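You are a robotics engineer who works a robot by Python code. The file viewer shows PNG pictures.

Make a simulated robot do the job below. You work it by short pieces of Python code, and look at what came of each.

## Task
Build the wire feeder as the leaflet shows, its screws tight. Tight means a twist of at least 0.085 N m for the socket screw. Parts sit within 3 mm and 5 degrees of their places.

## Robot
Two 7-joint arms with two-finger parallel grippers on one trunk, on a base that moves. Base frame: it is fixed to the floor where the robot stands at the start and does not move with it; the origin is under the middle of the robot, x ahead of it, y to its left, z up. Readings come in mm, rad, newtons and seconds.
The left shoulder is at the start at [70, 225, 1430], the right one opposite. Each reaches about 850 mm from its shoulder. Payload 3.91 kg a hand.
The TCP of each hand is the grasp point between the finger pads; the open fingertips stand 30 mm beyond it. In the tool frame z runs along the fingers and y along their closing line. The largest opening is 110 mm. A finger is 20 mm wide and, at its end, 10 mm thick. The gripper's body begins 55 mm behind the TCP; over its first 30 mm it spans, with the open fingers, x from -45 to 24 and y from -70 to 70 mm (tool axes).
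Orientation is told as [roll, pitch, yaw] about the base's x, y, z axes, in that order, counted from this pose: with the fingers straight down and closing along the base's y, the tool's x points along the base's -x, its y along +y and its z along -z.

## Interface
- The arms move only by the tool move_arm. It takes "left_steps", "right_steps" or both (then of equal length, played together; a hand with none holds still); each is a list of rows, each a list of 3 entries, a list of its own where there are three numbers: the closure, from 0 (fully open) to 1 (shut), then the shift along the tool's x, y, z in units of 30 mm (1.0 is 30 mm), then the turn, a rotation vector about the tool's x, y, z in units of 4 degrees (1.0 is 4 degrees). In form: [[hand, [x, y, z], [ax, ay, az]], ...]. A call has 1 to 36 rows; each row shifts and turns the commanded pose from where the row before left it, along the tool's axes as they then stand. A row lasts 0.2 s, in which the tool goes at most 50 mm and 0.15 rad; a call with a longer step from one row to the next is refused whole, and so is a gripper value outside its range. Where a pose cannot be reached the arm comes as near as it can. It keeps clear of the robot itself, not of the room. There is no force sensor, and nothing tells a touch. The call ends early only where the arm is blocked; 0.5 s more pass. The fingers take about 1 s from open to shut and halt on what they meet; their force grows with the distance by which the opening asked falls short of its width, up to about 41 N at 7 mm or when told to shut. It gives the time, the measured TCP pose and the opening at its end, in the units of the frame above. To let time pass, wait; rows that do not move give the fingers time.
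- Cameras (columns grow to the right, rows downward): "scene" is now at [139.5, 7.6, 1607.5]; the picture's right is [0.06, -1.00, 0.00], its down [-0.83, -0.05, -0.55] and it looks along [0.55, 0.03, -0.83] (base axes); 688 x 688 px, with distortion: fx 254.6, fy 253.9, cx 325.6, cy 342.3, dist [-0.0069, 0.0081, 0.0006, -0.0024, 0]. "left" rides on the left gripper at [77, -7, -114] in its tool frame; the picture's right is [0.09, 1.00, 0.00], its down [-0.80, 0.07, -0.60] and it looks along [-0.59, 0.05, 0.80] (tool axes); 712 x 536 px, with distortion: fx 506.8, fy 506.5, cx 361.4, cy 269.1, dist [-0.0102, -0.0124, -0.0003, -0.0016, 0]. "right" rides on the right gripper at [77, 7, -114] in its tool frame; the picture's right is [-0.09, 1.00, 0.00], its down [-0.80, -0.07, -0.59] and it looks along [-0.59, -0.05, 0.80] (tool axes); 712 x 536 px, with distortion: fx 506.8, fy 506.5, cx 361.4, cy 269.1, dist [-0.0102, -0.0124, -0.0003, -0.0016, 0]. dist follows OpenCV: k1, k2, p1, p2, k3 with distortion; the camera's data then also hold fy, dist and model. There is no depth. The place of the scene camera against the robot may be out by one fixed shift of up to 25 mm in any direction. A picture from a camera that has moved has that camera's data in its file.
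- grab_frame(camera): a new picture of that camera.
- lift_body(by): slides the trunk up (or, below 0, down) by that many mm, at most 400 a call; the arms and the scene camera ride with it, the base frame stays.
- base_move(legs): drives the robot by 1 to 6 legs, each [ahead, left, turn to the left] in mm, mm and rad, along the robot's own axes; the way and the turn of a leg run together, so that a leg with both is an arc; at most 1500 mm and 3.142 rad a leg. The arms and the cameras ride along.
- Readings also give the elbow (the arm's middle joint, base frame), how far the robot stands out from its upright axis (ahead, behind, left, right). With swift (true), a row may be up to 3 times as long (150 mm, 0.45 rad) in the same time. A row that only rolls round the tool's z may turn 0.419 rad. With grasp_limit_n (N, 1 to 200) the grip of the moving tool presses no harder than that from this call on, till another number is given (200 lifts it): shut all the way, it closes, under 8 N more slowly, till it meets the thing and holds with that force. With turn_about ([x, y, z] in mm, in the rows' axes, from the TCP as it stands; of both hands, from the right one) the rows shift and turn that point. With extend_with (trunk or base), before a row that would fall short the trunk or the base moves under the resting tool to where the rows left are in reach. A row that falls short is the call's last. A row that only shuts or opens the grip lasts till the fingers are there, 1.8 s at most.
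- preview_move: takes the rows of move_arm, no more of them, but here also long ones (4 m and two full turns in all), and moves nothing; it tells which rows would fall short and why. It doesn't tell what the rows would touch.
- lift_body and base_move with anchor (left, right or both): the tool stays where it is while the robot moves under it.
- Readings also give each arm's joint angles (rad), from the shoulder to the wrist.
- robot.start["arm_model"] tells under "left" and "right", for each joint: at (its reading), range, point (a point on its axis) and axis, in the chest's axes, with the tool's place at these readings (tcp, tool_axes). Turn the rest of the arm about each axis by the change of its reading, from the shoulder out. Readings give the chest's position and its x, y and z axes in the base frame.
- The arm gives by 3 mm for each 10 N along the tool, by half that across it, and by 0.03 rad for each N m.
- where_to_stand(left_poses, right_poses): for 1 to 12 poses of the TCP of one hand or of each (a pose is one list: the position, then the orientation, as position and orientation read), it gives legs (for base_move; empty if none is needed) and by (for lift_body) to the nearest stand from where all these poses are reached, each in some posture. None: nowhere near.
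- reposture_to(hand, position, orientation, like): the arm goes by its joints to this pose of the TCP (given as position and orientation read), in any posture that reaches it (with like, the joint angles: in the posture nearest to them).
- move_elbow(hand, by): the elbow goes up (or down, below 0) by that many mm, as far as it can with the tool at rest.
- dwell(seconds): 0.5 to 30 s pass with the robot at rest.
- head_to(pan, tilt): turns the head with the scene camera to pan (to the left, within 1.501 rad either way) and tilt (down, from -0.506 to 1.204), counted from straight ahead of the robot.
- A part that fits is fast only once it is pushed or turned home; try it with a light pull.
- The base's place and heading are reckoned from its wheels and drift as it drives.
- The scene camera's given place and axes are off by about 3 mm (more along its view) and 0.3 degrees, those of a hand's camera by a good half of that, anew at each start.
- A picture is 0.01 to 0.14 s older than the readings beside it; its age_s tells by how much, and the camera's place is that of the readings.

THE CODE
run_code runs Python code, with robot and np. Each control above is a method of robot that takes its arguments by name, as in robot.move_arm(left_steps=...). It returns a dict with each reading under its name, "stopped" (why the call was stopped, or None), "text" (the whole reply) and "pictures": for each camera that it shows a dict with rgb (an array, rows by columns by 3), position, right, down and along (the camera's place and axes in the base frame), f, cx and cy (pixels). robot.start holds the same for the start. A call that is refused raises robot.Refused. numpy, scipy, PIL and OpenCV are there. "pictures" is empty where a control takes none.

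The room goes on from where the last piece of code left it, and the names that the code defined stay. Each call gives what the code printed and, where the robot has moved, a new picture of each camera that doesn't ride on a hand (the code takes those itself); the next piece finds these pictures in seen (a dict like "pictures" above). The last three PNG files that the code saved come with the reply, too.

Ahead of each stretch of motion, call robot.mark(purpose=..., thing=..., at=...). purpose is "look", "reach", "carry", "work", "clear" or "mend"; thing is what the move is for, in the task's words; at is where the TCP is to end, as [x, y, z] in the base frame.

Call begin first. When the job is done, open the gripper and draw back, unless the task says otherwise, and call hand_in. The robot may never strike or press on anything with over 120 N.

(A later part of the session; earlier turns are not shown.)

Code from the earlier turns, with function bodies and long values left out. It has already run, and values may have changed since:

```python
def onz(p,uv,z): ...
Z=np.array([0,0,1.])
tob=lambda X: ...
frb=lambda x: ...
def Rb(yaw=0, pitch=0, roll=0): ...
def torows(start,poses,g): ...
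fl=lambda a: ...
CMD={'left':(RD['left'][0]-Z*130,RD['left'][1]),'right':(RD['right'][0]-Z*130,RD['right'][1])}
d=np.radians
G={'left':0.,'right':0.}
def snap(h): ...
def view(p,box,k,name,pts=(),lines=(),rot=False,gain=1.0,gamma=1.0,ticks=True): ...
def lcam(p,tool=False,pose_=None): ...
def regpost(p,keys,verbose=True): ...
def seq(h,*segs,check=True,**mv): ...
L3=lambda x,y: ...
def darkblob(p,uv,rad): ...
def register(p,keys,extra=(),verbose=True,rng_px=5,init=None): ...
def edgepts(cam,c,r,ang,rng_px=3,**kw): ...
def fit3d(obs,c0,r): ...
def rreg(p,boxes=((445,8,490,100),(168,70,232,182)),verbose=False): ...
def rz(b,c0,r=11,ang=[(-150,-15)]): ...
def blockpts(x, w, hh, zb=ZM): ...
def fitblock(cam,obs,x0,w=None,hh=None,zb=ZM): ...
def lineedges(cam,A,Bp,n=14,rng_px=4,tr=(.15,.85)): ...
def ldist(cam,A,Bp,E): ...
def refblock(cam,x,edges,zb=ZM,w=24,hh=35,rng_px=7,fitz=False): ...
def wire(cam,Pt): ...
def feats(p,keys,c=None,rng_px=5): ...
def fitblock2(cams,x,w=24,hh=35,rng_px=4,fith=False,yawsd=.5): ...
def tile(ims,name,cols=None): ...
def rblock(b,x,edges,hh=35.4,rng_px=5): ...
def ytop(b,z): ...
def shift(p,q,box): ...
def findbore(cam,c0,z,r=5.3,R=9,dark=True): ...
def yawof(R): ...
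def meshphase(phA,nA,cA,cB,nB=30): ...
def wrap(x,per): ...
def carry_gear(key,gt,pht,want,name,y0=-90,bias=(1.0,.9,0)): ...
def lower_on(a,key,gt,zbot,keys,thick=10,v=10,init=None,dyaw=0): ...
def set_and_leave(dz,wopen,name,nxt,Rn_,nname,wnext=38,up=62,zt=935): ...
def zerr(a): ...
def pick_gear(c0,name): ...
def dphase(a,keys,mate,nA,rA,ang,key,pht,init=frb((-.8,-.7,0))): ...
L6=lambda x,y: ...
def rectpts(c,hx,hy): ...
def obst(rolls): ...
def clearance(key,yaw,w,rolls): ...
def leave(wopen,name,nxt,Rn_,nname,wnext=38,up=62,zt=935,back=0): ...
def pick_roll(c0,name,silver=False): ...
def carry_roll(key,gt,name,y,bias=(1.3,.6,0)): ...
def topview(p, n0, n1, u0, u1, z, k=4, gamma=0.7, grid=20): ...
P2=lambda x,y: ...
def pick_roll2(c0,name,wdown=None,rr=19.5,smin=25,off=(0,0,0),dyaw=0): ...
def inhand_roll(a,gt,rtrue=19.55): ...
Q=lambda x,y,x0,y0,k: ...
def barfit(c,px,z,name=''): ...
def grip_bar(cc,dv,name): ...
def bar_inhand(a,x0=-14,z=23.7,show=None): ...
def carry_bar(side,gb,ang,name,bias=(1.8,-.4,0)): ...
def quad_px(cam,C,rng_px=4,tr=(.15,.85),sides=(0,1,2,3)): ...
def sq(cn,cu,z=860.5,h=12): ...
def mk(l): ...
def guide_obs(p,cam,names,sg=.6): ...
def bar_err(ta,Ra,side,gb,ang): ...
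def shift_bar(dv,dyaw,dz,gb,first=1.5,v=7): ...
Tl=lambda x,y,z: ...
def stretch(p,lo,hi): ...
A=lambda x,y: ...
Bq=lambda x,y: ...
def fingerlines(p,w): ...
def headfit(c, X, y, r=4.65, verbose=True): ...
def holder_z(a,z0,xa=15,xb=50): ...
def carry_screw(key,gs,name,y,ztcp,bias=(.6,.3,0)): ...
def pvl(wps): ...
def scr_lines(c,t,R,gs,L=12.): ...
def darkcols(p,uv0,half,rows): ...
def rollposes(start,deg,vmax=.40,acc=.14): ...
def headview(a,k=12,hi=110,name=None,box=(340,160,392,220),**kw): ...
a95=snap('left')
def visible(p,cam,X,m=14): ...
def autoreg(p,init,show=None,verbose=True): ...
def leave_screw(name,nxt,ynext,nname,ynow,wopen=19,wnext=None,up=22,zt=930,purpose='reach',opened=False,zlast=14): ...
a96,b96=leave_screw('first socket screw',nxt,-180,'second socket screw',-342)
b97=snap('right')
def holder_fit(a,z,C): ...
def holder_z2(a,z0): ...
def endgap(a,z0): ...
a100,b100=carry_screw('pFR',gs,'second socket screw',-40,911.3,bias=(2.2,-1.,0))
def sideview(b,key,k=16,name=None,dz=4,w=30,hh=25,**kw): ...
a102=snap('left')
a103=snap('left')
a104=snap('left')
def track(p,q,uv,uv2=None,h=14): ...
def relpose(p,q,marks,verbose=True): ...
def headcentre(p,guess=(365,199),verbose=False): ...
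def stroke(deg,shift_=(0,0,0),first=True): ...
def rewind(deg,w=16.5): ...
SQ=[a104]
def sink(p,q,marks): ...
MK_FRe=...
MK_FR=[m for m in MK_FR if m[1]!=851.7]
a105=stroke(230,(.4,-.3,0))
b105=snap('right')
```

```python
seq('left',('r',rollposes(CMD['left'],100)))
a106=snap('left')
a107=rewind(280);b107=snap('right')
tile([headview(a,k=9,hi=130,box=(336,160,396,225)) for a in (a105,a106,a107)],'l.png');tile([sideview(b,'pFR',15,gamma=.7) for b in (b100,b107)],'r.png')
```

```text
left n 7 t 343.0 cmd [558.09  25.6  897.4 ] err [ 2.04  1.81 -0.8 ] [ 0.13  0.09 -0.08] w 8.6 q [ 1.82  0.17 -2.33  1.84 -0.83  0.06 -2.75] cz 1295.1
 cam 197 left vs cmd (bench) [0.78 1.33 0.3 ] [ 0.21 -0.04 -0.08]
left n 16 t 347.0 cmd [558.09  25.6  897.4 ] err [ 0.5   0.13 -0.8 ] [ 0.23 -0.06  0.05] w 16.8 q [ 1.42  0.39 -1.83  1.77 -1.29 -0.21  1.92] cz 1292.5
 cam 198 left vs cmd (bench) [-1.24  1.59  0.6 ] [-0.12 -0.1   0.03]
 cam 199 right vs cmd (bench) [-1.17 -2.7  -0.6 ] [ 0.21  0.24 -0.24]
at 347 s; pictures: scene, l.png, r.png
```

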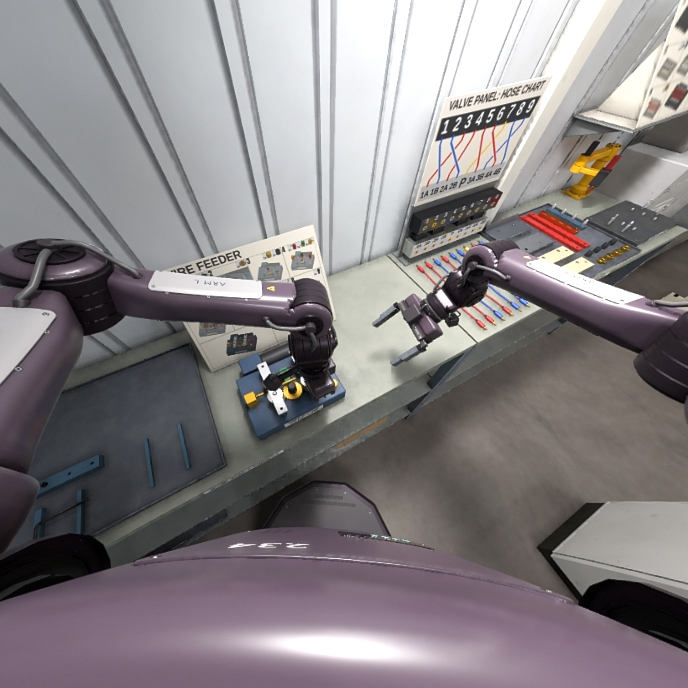

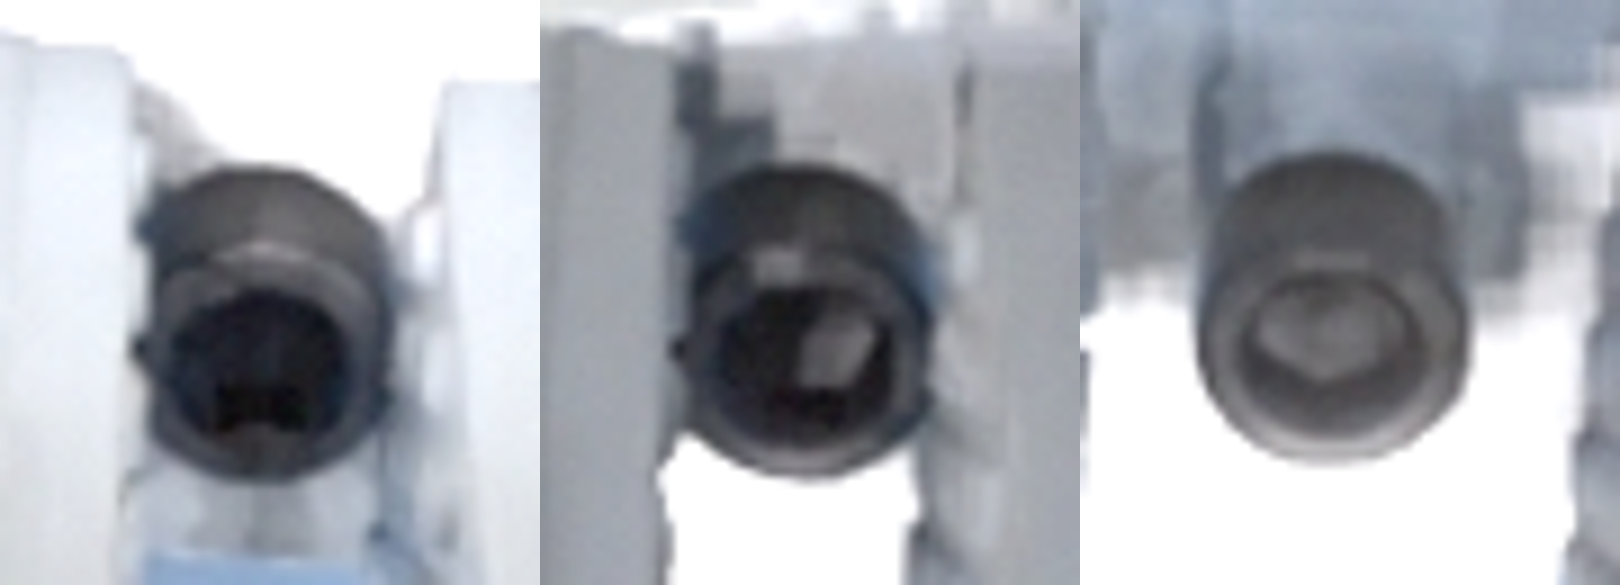

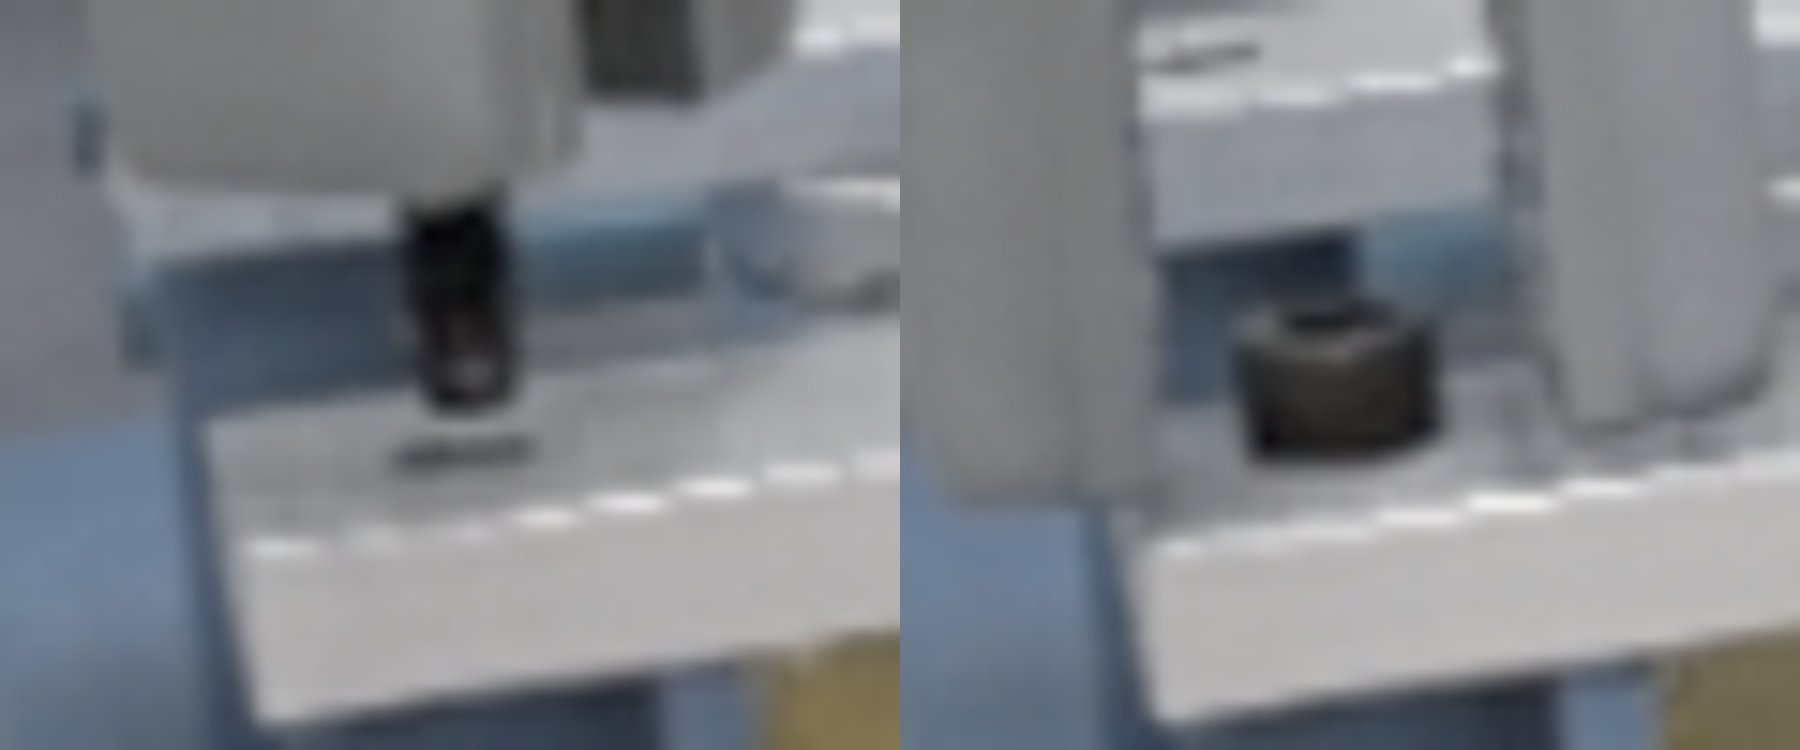

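```python
a108=stroke(180,(0,0,0));b108=snap('right')
def hexview(a,k=40,hi=None,guess=(365,199)):
    """the head seen from straight above, bench axes (n up)"""
    uv,h=headcentre(a,guess);t,R=a['cmd'];X=tob(t+R@h);c=lcam(a)
    i,j=int(uv[1]),int(uv[0]);sub=a['rgb'][i-7:i+8,j-7:j+8];hi=hi or np.percentile(sub,97)*1.3
    c['rgb']=stretch(a,0,hi)['rgb'];return topview(c,X[0]-6,X[0]+6,X[1]-6,X[1]+6,X[2],k=k,gamma=.8,grid=0)
tile([headview(a,k=9,hi=130,box=(336,160,396,225)) for a in (a107,a108)],'l.png');tile([sideview(b,'pFR',15,gamma=.7) for b in (b105,b108)],'r.png')
```

```text
left n 11 t 349.8 cmd [558.09  25.6  897.4 ] err [ 0.12 -0.   -0.9 ] [ 0.06  0.29 -0.22] w 7.9 q [ 1.76  0.21 -2.26  1.82 -0.9   0.03 -1.05] cz 1297.4
 cam 200 left vs cmd (bench) [-0.08  0.83 -0.3 ] [ 0.22  0.24 -0.09]
 cam 201 right vs cmd (bench) [-1.55 -2.83 -0.5 ] [ 0.22  0.22 -0.24]
at 350 s; pictures: scene, l.png, r.png
```

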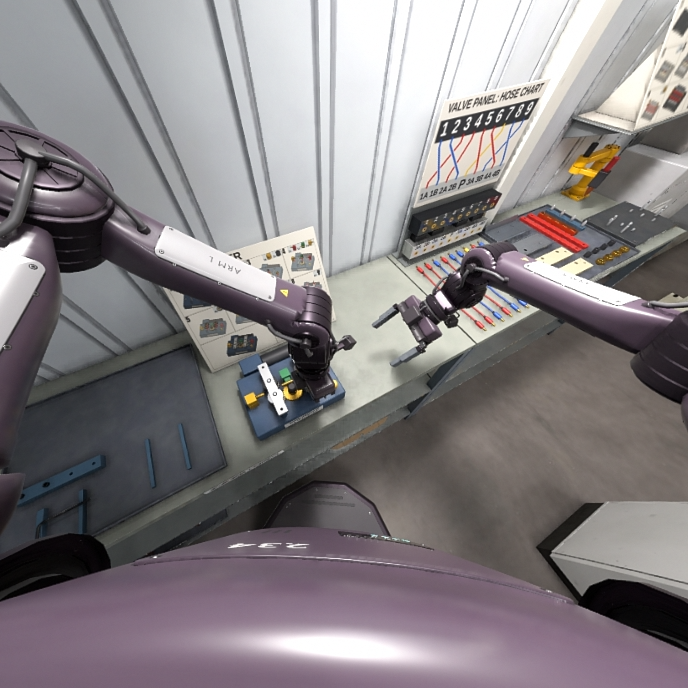

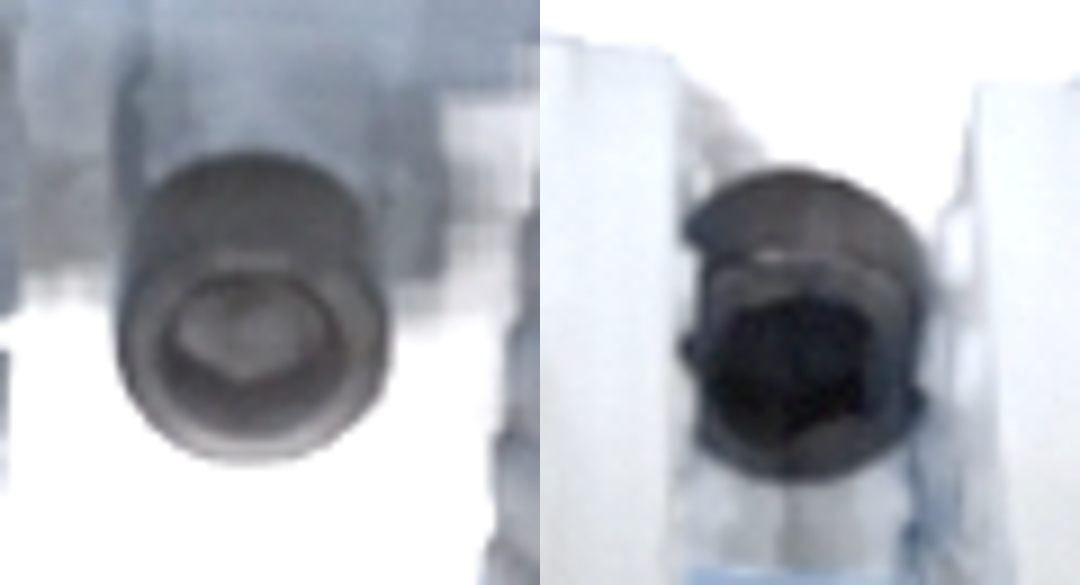

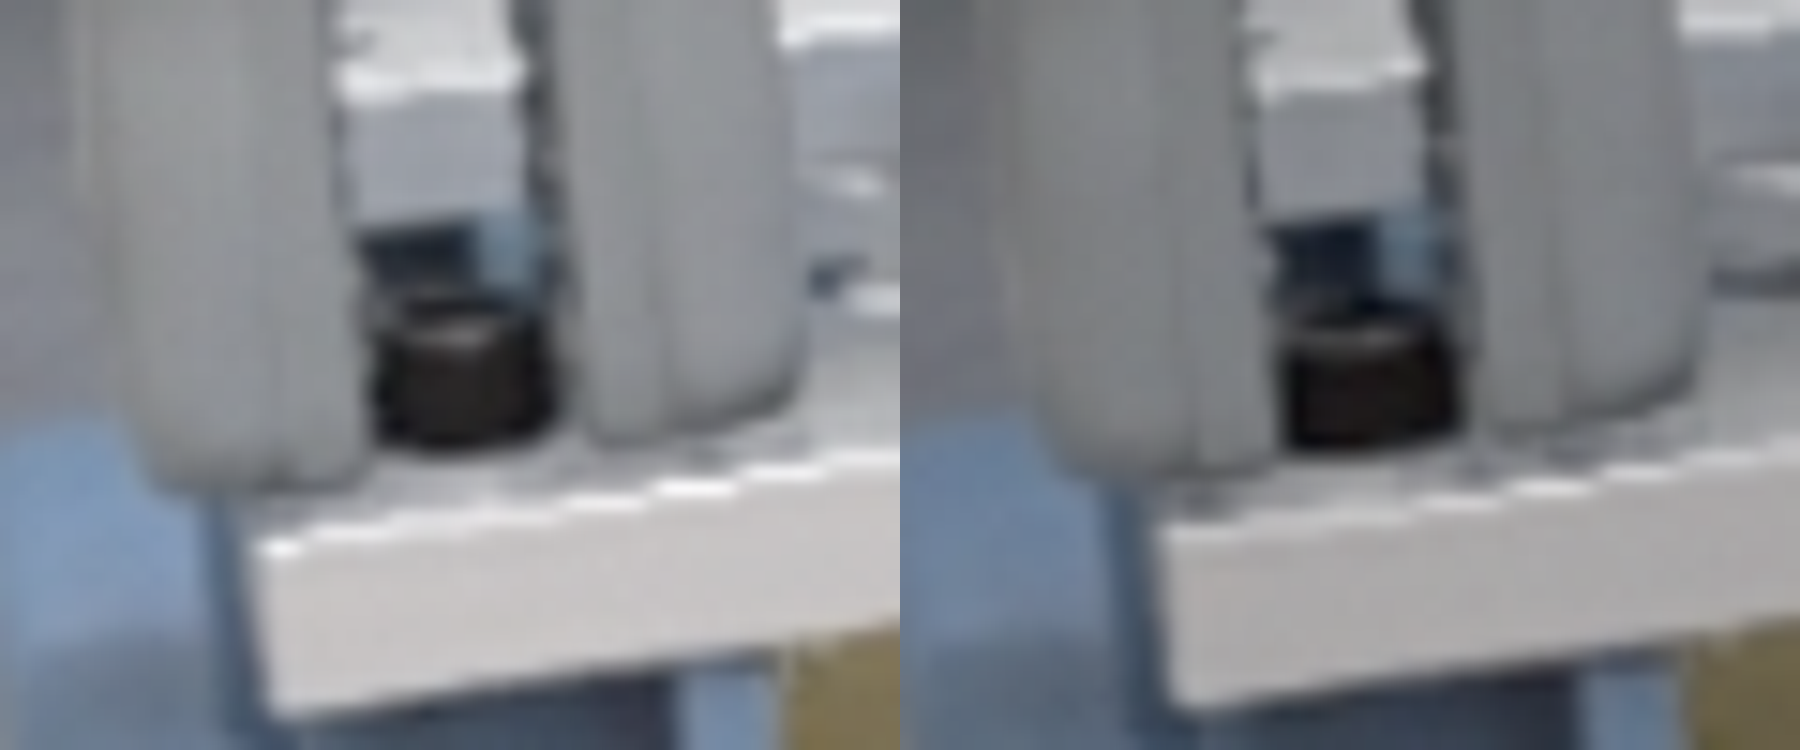

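```python
seq('left',('r',rollposes(CMD['left'],30,acc=.09)))
a109=snap('left');b109=snap('right')
tile([headview(a,k=12,hi=90,box=(346,175,386,220)) for a in (a107,a108,a109)],'l.png');view(a109,(0,0,712,400),2,'l2.png')
```

```text
left n 4 t 351.1 cmd [558.09  25.6  897.4 ] err [-1.25  1.54 -0.  ] [ 0.17 -0.16 -0.24] w 7.9 q [ 1.79  0.2  -2.28  1.84 -0.89  0.04 -1.55] cz 1291.3
 cam 202 left vs cmd (bench) [-1.29  1.41 -0.2 ] [ 0.14 -0.04 -0.18]
 cam 203 right vs cmd (bench) [-1.3  -2.95 -0.6 ] [ 0.23  0.25 -0.23]
at 351 s; pictures: scene, l.png, l2.png
```

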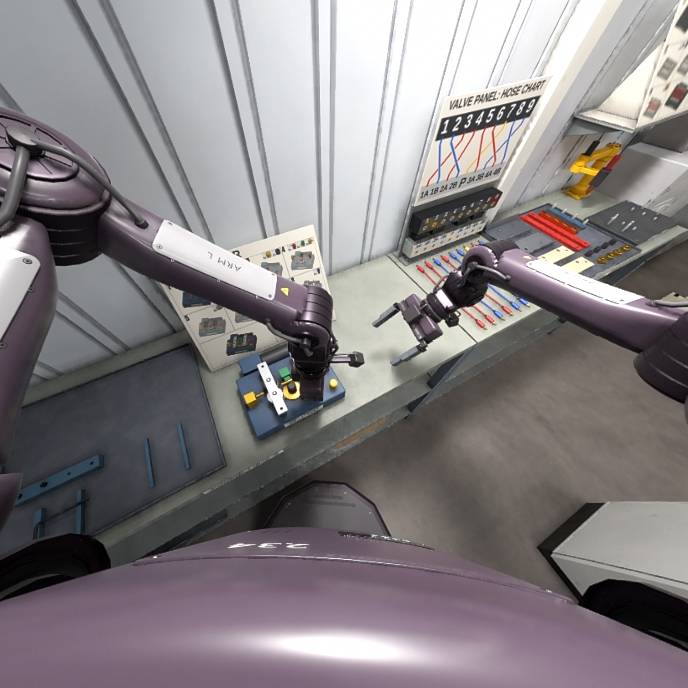

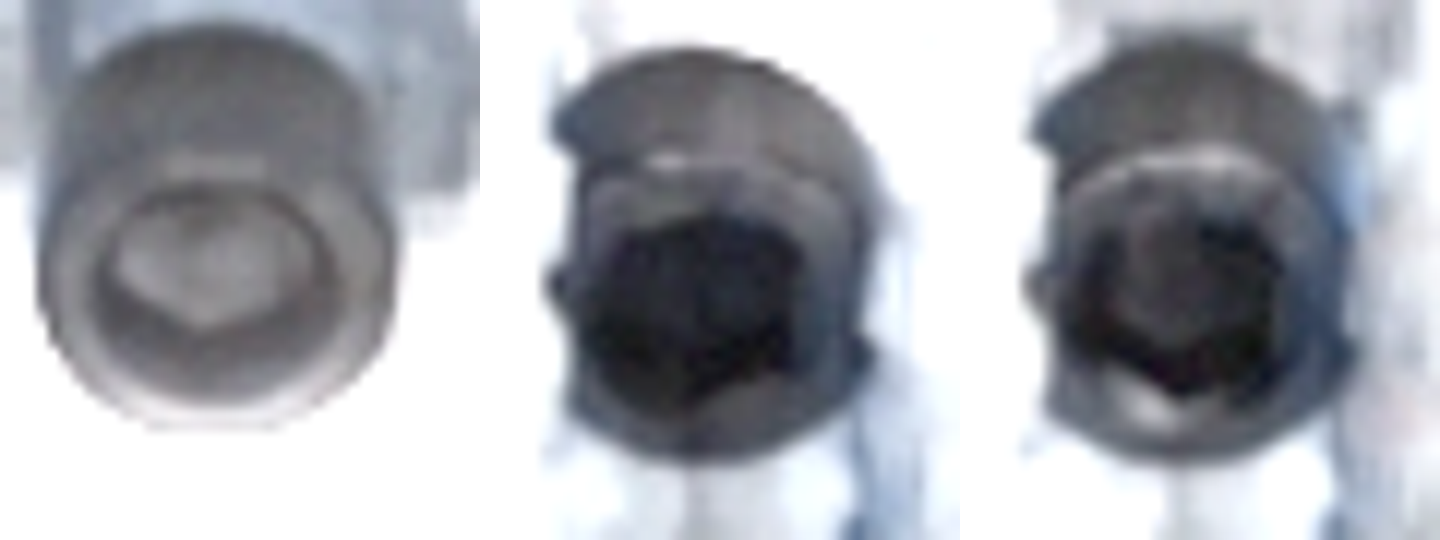

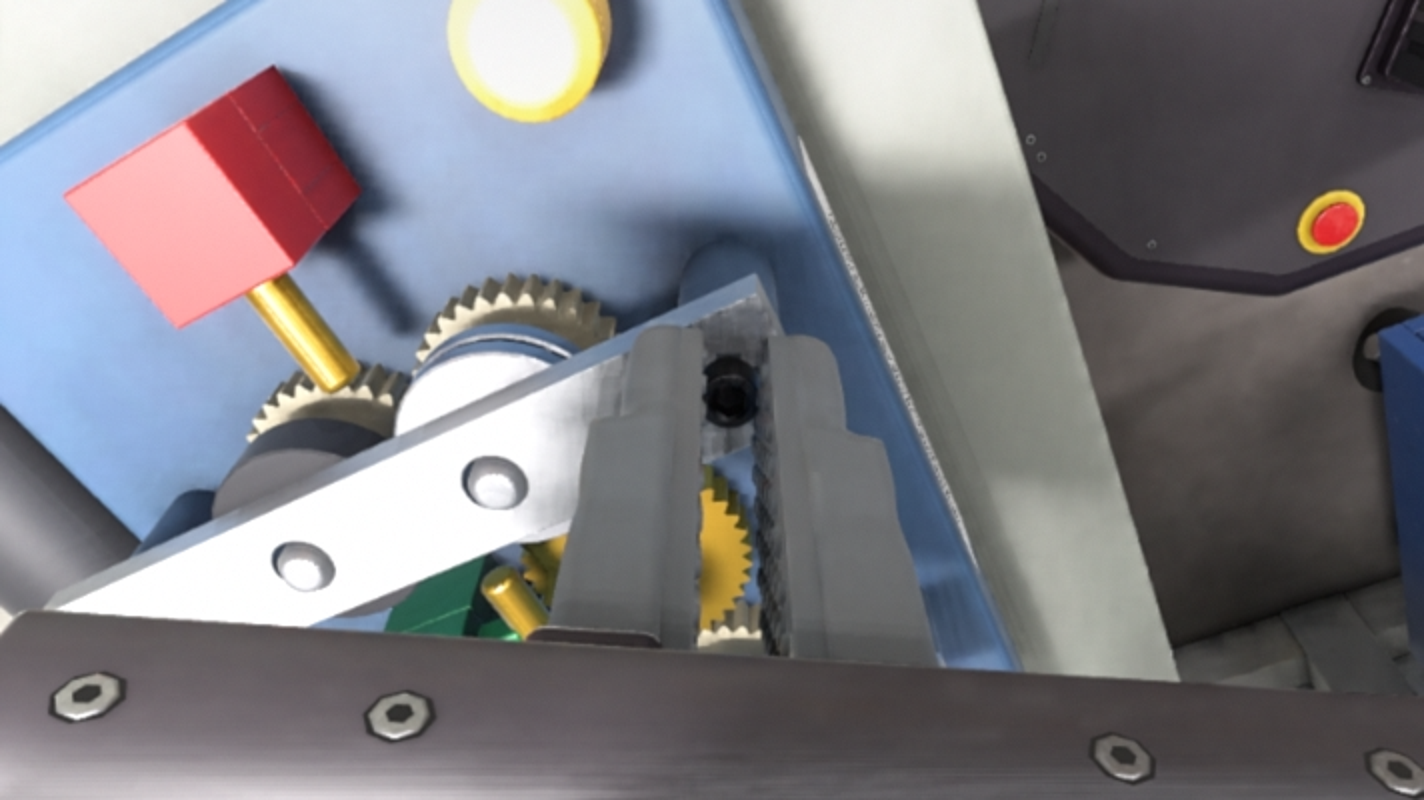

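```python
seq('left',('r',rollposes(CMD['left'],70)))
a110=snap('left')
tile([headview(a,k=12,hi=70,box=(346,175,386,220)) for a in (SQ[5],a106,a109,a110)],'l.png')
relpose(SQ[1],a106,MK_FRe);relpose(SQ[1],a110,MK_FRe)
for p in (SQ[3],SQ[5],a106,a110):
    cq,x=relpose(SQ[1],p,MK_FRe,verbose=False);u1,_=headcentre(SQ[1]);u2,h2=headcentre(p)
    print((SQ[1]['cmd'][1].T@(onz(cq,u2,871)-onz(lcam(SQ[1]),u1,871)))[:2]/[.545,1],h2)
```

```text
left n 5 t 352.4 cmd [558.09  25.6  897.4 ] err [ 0.84  0.98 -0.6 ] [-0.2  -0.14 -0.08] w 8.6 q [ 1.84  0.15 -2.36  1.84 -0.78  0.07 -2.73] cz 1297.3
 cam 204 left vs cmd (bench) [-0.11  1.45 -0.7 ] [-0.04 -0.22  0.  ]
  rel [ 0.17  0.09 -2.16] [-0.09 -0.15  0.33] 15 res 0.06246489625801718
  rel [ 0.58 -0.01 -1.56] [-0.02  0.12  0.57] 15 res 0.06539505737583795
[1.04 0.11] [ 0.97  0.05 25.5 ]
[ 1.85 -0.06] [ 0.65  0.07 25.5 ]
[2.86 0.02] [ 1.28  0.06 25.5 ]
[ 3.57 -0.14] [ 2.29 -0.1  25.5 ]
at 352 s; pictures: scene, l.png
```

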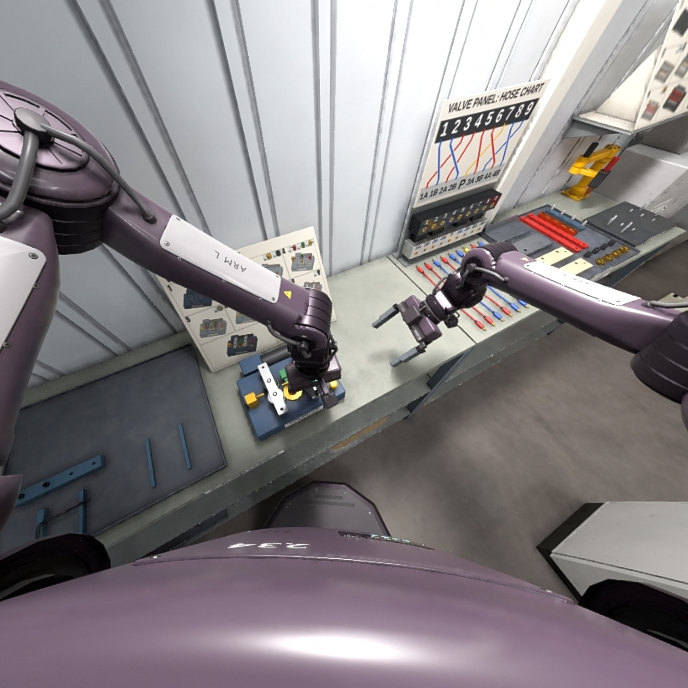

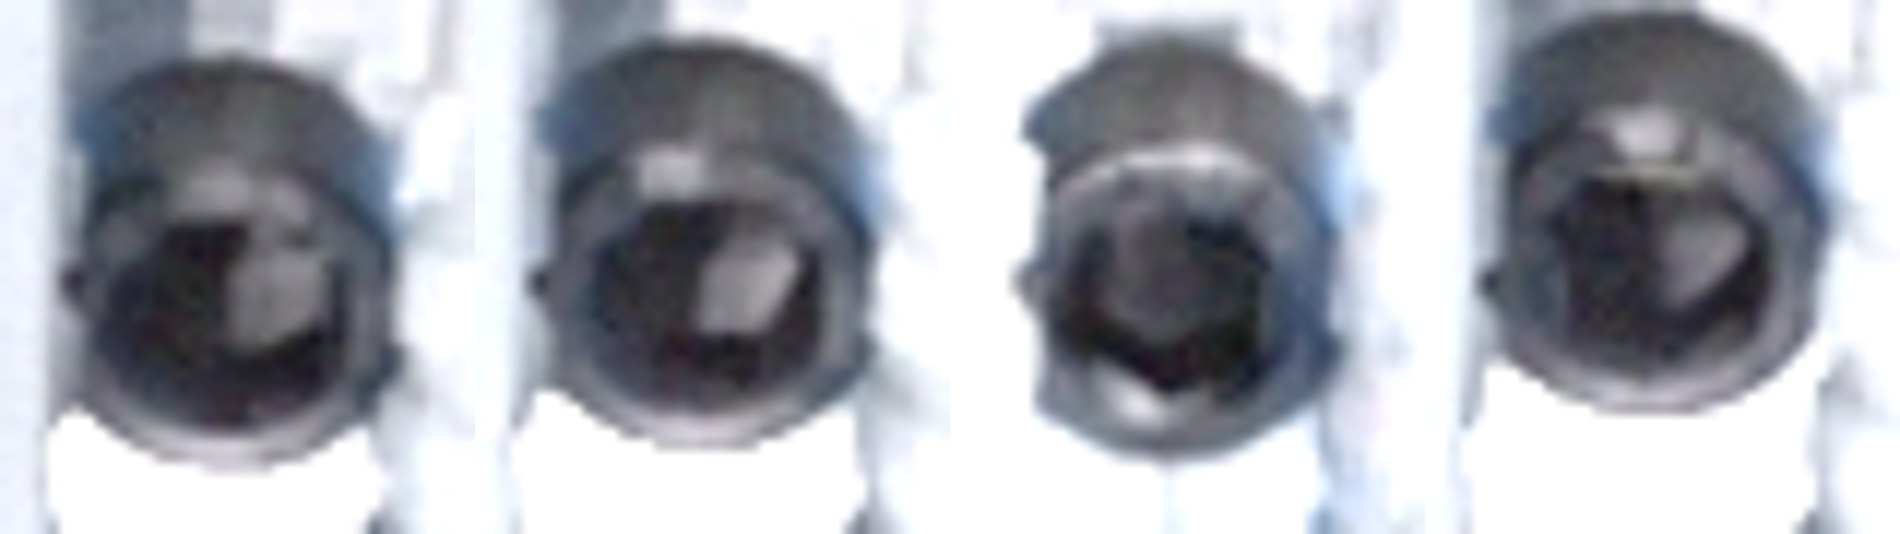

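```python
robot.mark(purpose='clear',thing='second socket screw',at=fl(CMD['left'][0]+Z*20))
seq('left',('g',17))
a111=snap('left')
MK_=[m for m in MK_FRe]
relpose(a110,a111,MK_)
np.set_printoptions(precision=4);print(np.array(a111['q'])-np.array(a110['q']),np.array(a103['q'])-np.array(a102['q']));np.set_printoptions(precision=2)
tile([headview(a,k=12,hi=90,box=(346,175,386,220)) for a in (a110,a111)],'l.png');view(a102,(0,0,712,400),2,'l2.png')
```

```text
left n 1 t 353.1 cmd [558.09  25.6  897.4 ] err [ 0.97  0.92 -0.1 ] [-0.03 -0.17 -0.2 ] w 17.0 q [ 1.84  0.14 -2.37  1.84 -0.78  0.07 -2.73] cz 1297.3
 cam 205 left vs cmd (bench) [ 0.02  1.39 -0.2 ] [ 0.02 -0.19 -0.12]
  rel [-0.23 -0.12  0.52] [-0.17 -0.49 -1.1 ] 15 res 0.10566408842763622
[ 0.001 -0.002 -0.002  0.    -0.002  0.004 -0.002] [ 0.    -0.003  0.     0.002  0.    -0.01   0.004]
at 353 s; pictures: scene, l.png, l2.png
```

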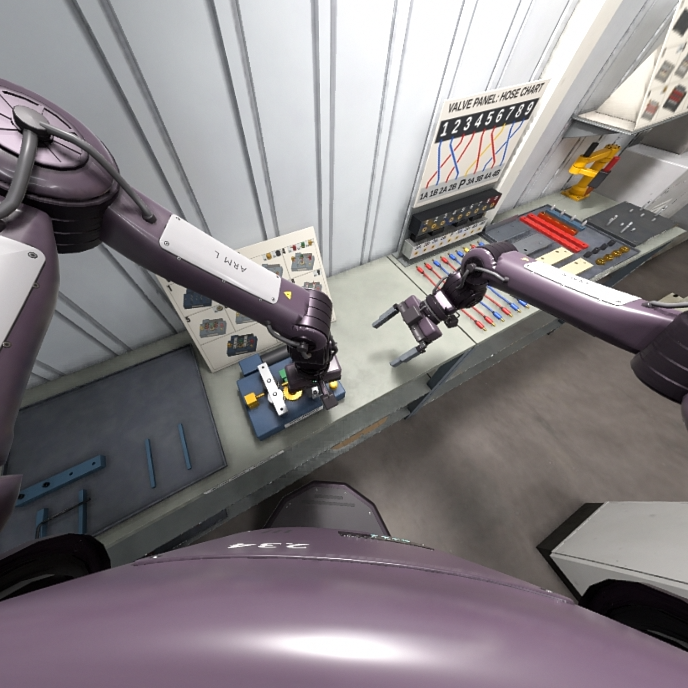

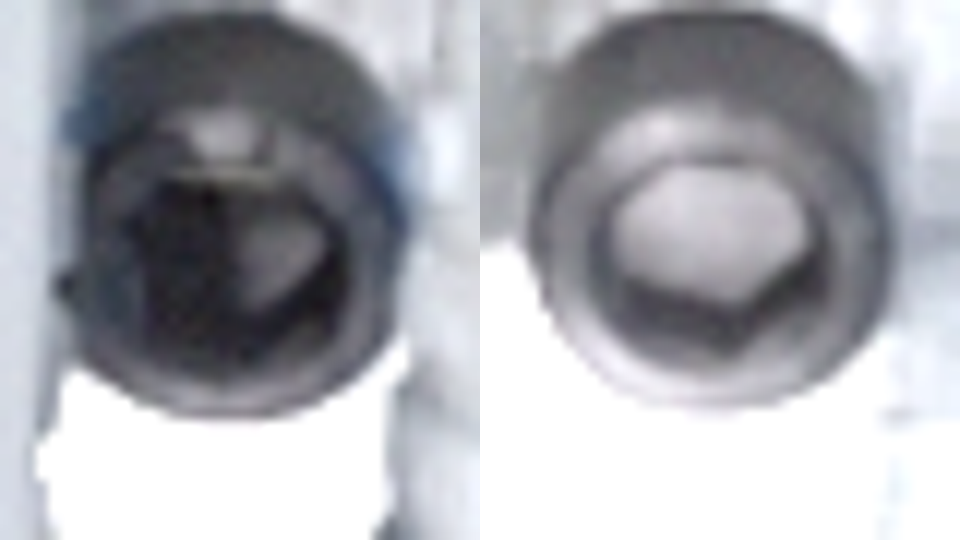

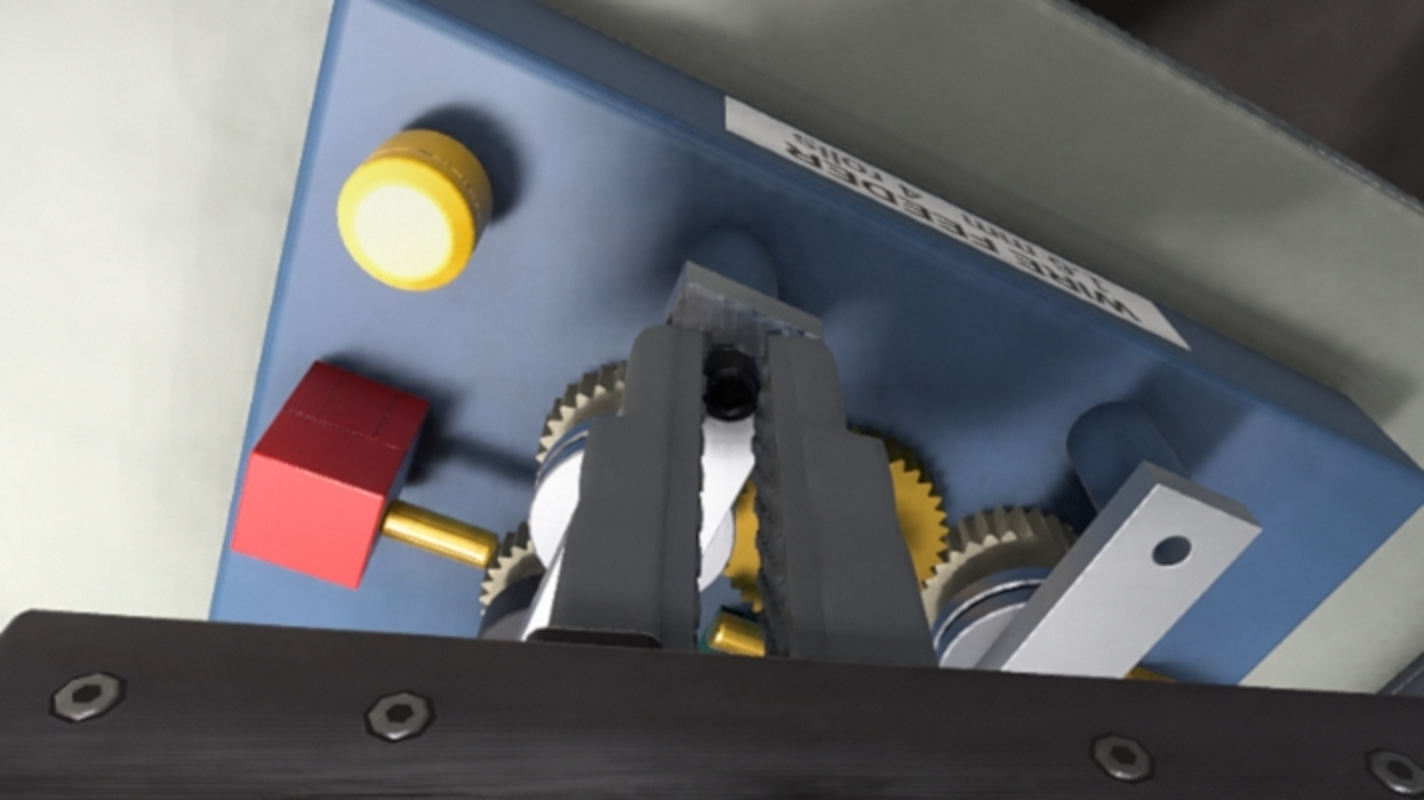

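```python
MK2=[(P2(408,222),851.7),(P2(727,100),795),(P2(727,132),820),(P2(1188,347),820),(P2(810,160),815),(P2(1110,310),815),(P2(1172,551),864.15),(P2(1160,483),864.15),(P2(1258,528),864.15),(P2(252,453),860.5),(P2(384,497),860.5),(P2(234,548),860.5),(P2(357,588),860.5),(P2(318,363),824.5),(P2(490,552),850)]
relpose(a102,a103,MK2)
relpose(SQ[1],a111,MK_FRe)
MK3=[(P2(305,205),824.5),(P2(850,105),867),(P2(1358,338),867),(P2(1183,540),864.15),(P2(1098,565),864.15),(P2(1197,600),864.15),(P2(1115,335),860.5),(P2(995,287),860.5),(P2(1205,203),860.5),(P2(1270,125),850),(P2(1075,20),850),(P2(1332,592),824.5)]
relpose(a95,a96,MK3)
# did the housing itself stay put? side camera, against the bench
print(shift(b97,b109,(330,110,440,150)),shift(b97,b109,(445,8,490,100)),shift(b97,b109,(168,70,232,182)))
```

```text
rel [ 0.72 -1.5  -0.95] [ 0.12 -0.33 -0.38] 15 res 0.2596484175178763
  rel [ 0.37 -0.07 -1.06] [-0.21 -0.37 -0.53] 15 res 0.05998957658760181
  rel [ 0.6  -1.15 -1.25] [ 0.04  0.03 -0.12] 12 res 0.08141290871574944
(array([-0.53,  2.42], dtype=float32), 0.9716362818728475) (array([-0.93,  2.89], dtype=float32), 0.9875199233905976) (array([0.43, 1.82], dtype=float32), 0.9940356517350197)
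at 353 s; pictures: none, as the robot has not moved
```

```python
robot.mark(purpose='work',thing='second socket screw',at=fl(CMD['left'][0]))
seq('left',('r',rollposes(CMD['left'],-40)))
seq('left',('g',0),('r',rollposes(CMD['left'],40,acc=.08,vmax=.2)))
a112=snap('left')
seq('left',('w',4),grasp_limit_n=12)
a113=snap('left')
relpose(a111,a112,MK_FRe);relpose(a112,a113,MK_FRe)
tile([headview(a,k=12,hi=90,box=(346,175,386,220)) for a in (a111,a112,a113)],'l.png')
```

```text
left n 4 t 354.3 cmd [558.09  25.6  897.4 ] err [0.55 1.52 0.4 ] [0.24 0.27 0.19] w 17.0 q [ 1.75  0.22 -2.25  1.82 -0.92  0.02 -2.09] cz 1297.3
left n 7 t 356.7 cmd [558.09  25.6  897.4 ] err [0.71 1.99 0.6 ] [0.17 0.32 0.26] w 7.5 q [ 1.83  0.15 -2.35  1.84 -0.8   0.07 -2.73] cz 1297.6
 cam 206 left vs cmd (bench) [0.22 0.19 2.  ] [0.14 0.21 0.31]
left n 4 t 357.5 cmd [558.09  25.6  897.4 ] err [0.61 1.96 0.6 ] [ 0.01  0.06 -0.26] w 8.0 q [ 1.83  0.15 -2.35  1.84 -0.8   0.07 -2.74] cz 1297.6
 cam 207 left vs cmd (bench) [-0.08  1.67  2.4 ] [ 0.02  0.02 -0.25]
  rel [-0.68  0.22  0.34] [0.07 0.26 1.17] 15 res 0.08331894722811341
  rel [-0.09 -0.12  0.06] [ 0.   -0.14 -1.17] 15 res 0.13661017427703162
at 358 s; pictures: scene, l.png
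```

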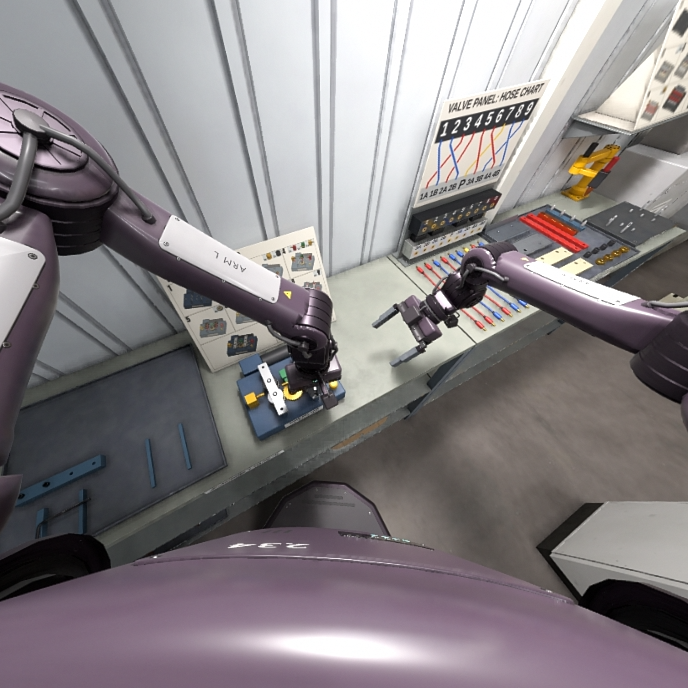

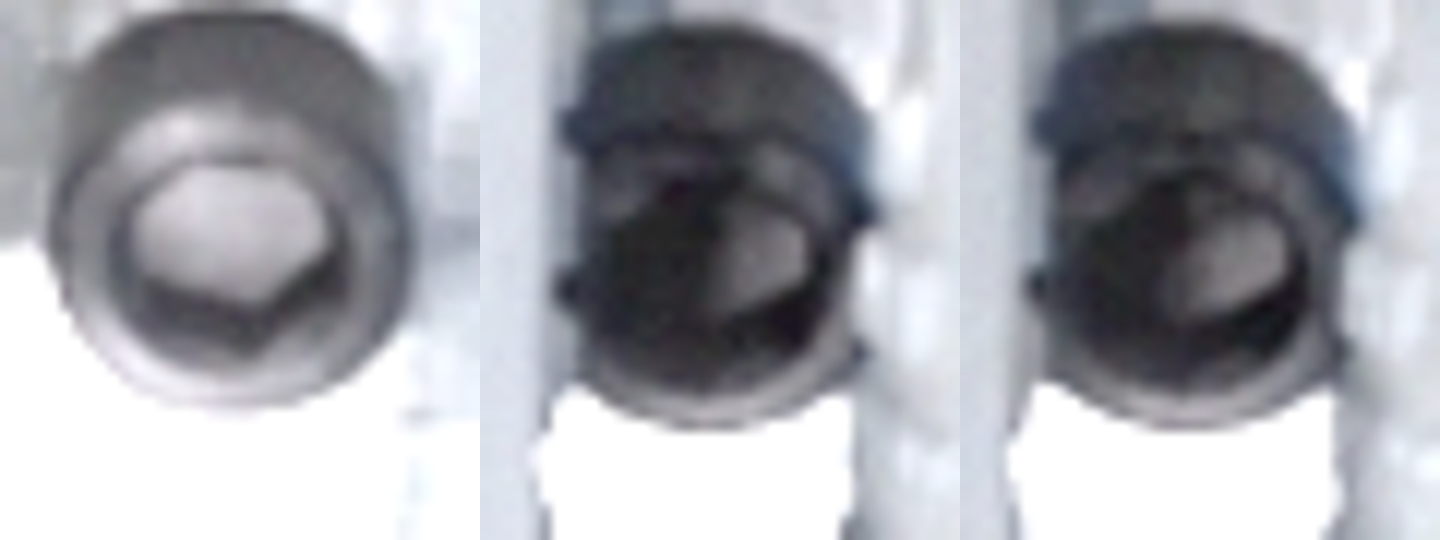

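```python
robot.mark(purpose='clear',thing='second socket screw',at=fl(CMD['left'][0]+Z*16))
seq('left',('g',17),grasp_limit_n=200)
a114=snap('left')
relpose(a113,a114,MK_FRe)
tile([headview(a,k=14,hi=110,box=(346,175,386,215)) for a in (a111,a114)],'l.png')
def hop(p2,y0,y1,name,lift=15,purpose='reach'):
    p1,R=CMD['left'];n=int(np.ceil(abs(d(y1-y0))/.36))+3
    w=np.minimum(1,np.minimum(np.arange(1,n+1),np.arange(n,0,-1))/3.);f=np.cumsum(w)/w.sum()
    ss=lambda x:np.clip(x,0,1)**2*(3-2*np.clip(x,0,1))
    zt=max(p1[2]+lift,p2[2]+6);ps=[(p1+Z*3,R),(p1+Z*9,R)]
    for i in range(n):
        x=(i+1)/n;p=p1+(p2-p1)*ss((x-.05)/.75);p[2]=min(zt,p1[2]+9+5*(i+1))+(p2[2]-zt)*ss((x-.78)/.22)
        ps.append((p,Rb(d(y0+(y1-y0)*f[i]))))
    robot.mark(purpose=purpose,thing=name,at=fl(p2))
    return ps
```

```text
left n 1 t 358.4 cmd [558.09  25.6  897.4 ] err [ 0.9   1.42 -0.  ] [ 0.07  0.05 -0.26] w 17.2 q [ 1.83  0.15 -2.35  1.84 -0.8   0.07 -2.74] cz 1297.8
 cam 208 left vs cmd (bench) [1.07 1.11 0.6 ] [ 0.14 -0.05 -0.22]
  rel [ 0.79 -0.79 -0.7 ] [ 0.07  0.07 -0.04] 15 res 0.09023201164100386
at 358 s; pictures: scene, l.png
```

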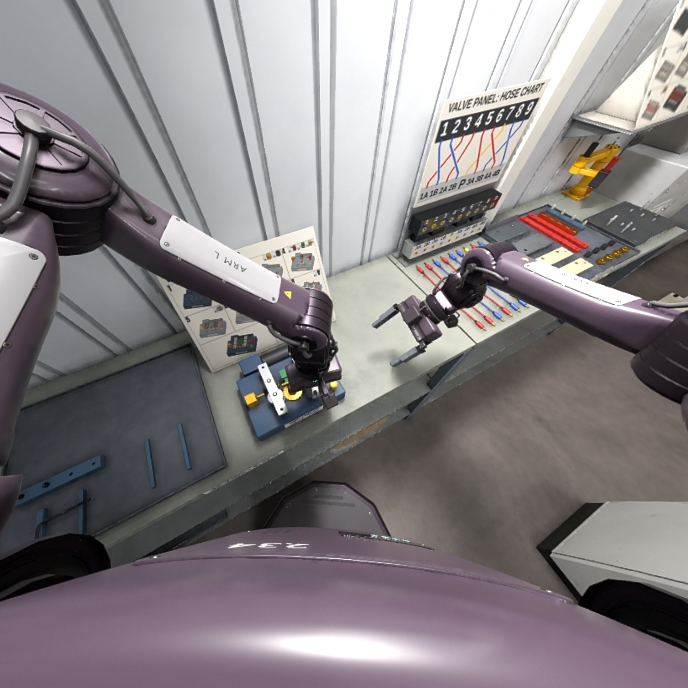

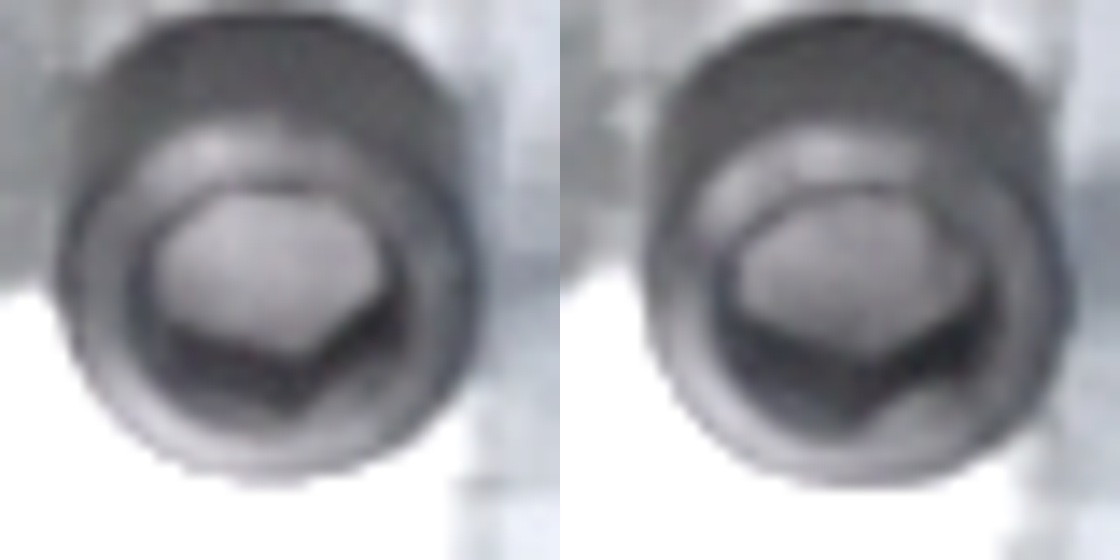

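```python
ps=hop(frb((687.1,27.7,898.6)),-370,-38,'first socket screw')
print(len(ps));print(np.array([tob(p[0]) for p in ps]))
print(robot.preview_move(left_steps=torows(CMD['left'],ps,G['left']))['text'][:200])
```

```text
22
[[558.09  25.6  900.4 ]
 [558.09  25.6  906.4 ]
 [558.09  25.6  911.4 ]
 [559.74  25.62 912.4 ]
 [564.36  25.7  912.4 ]
 [571.51  25.82 912.4 ]
 [580.72  25.97 912.4 ]
 [591.54  26.14 912.4 ]
 [603.5   26.34 912.4 ]
 [616.16  26.54 912.4 ]
 [629.04  26.75 912.4 ]
 [641.69  26.96 912.4 ]
 [653.65  27.15 912.4 ]
 [664.47  27.33 912.4 ]
 [673.68  27.48 912.4 ]
 [680.83  27.6  912.4 ]
 [685.46  27.67 912.4 ]
 [687.1   27.7  912.08]
 [687.1   27.7  909.1 ]
 [687.1   27.7  904.56]
 [687.1   27.7  900.41]
 [687.1   27.7  898.6 ]]
every row is in reach
at 358 s; pictures: scene
```

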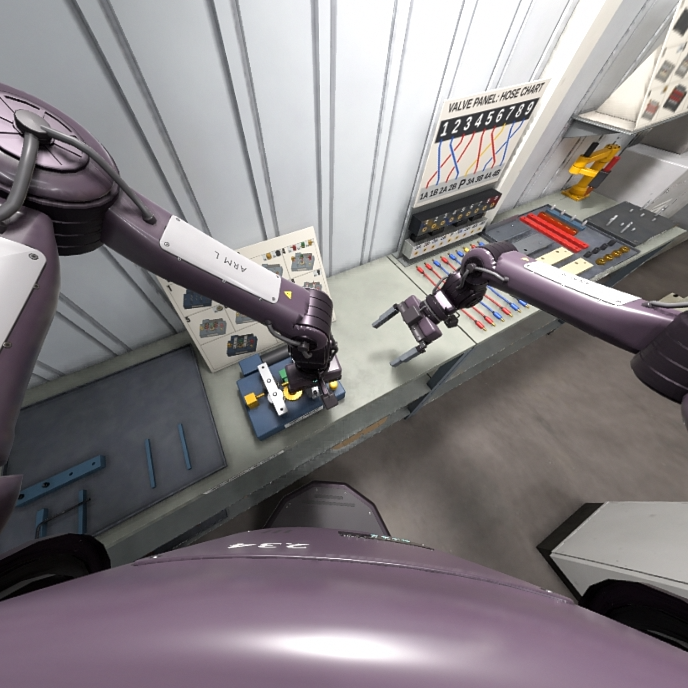

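```python
seq('left',('r',ps),swift=True)
a115=snap('left');b115=snap('right')
headcentre(a115,verbose=True)
view(a115,(0,0,712,400),2,'l.png');tile([sideview(b115,'pFR',15,gamma=.7),sideview(b115,'pBR',15,gamma=.7)],'r.png')
```

```text
left n 22 t 363.3 cmd [687.1  27.7 898.6] err [ 0.18  1.04 -0.3 ] [ 0.15  0.1  -0.1 ] w 17.2 q [ 1.4   0.47 -1.74  1.42 -1.31 -0.12  2.4 ] cz 1291.8
 cam 209 left vs cmd (bench) [0.58 1.19 1.3 ] [ 0.02  0.06 -0.06]
 cam 210 right vs cmd (bench) [-1.08 -2.67 -0.4 ] [ 0.19  0.24 -0.25]
   head [ 0.94 -0.79 25.5 ] 0.00024600892471005054 r 4.822937574984147
at 363 s; pictures: scene, l.png, r.png
```

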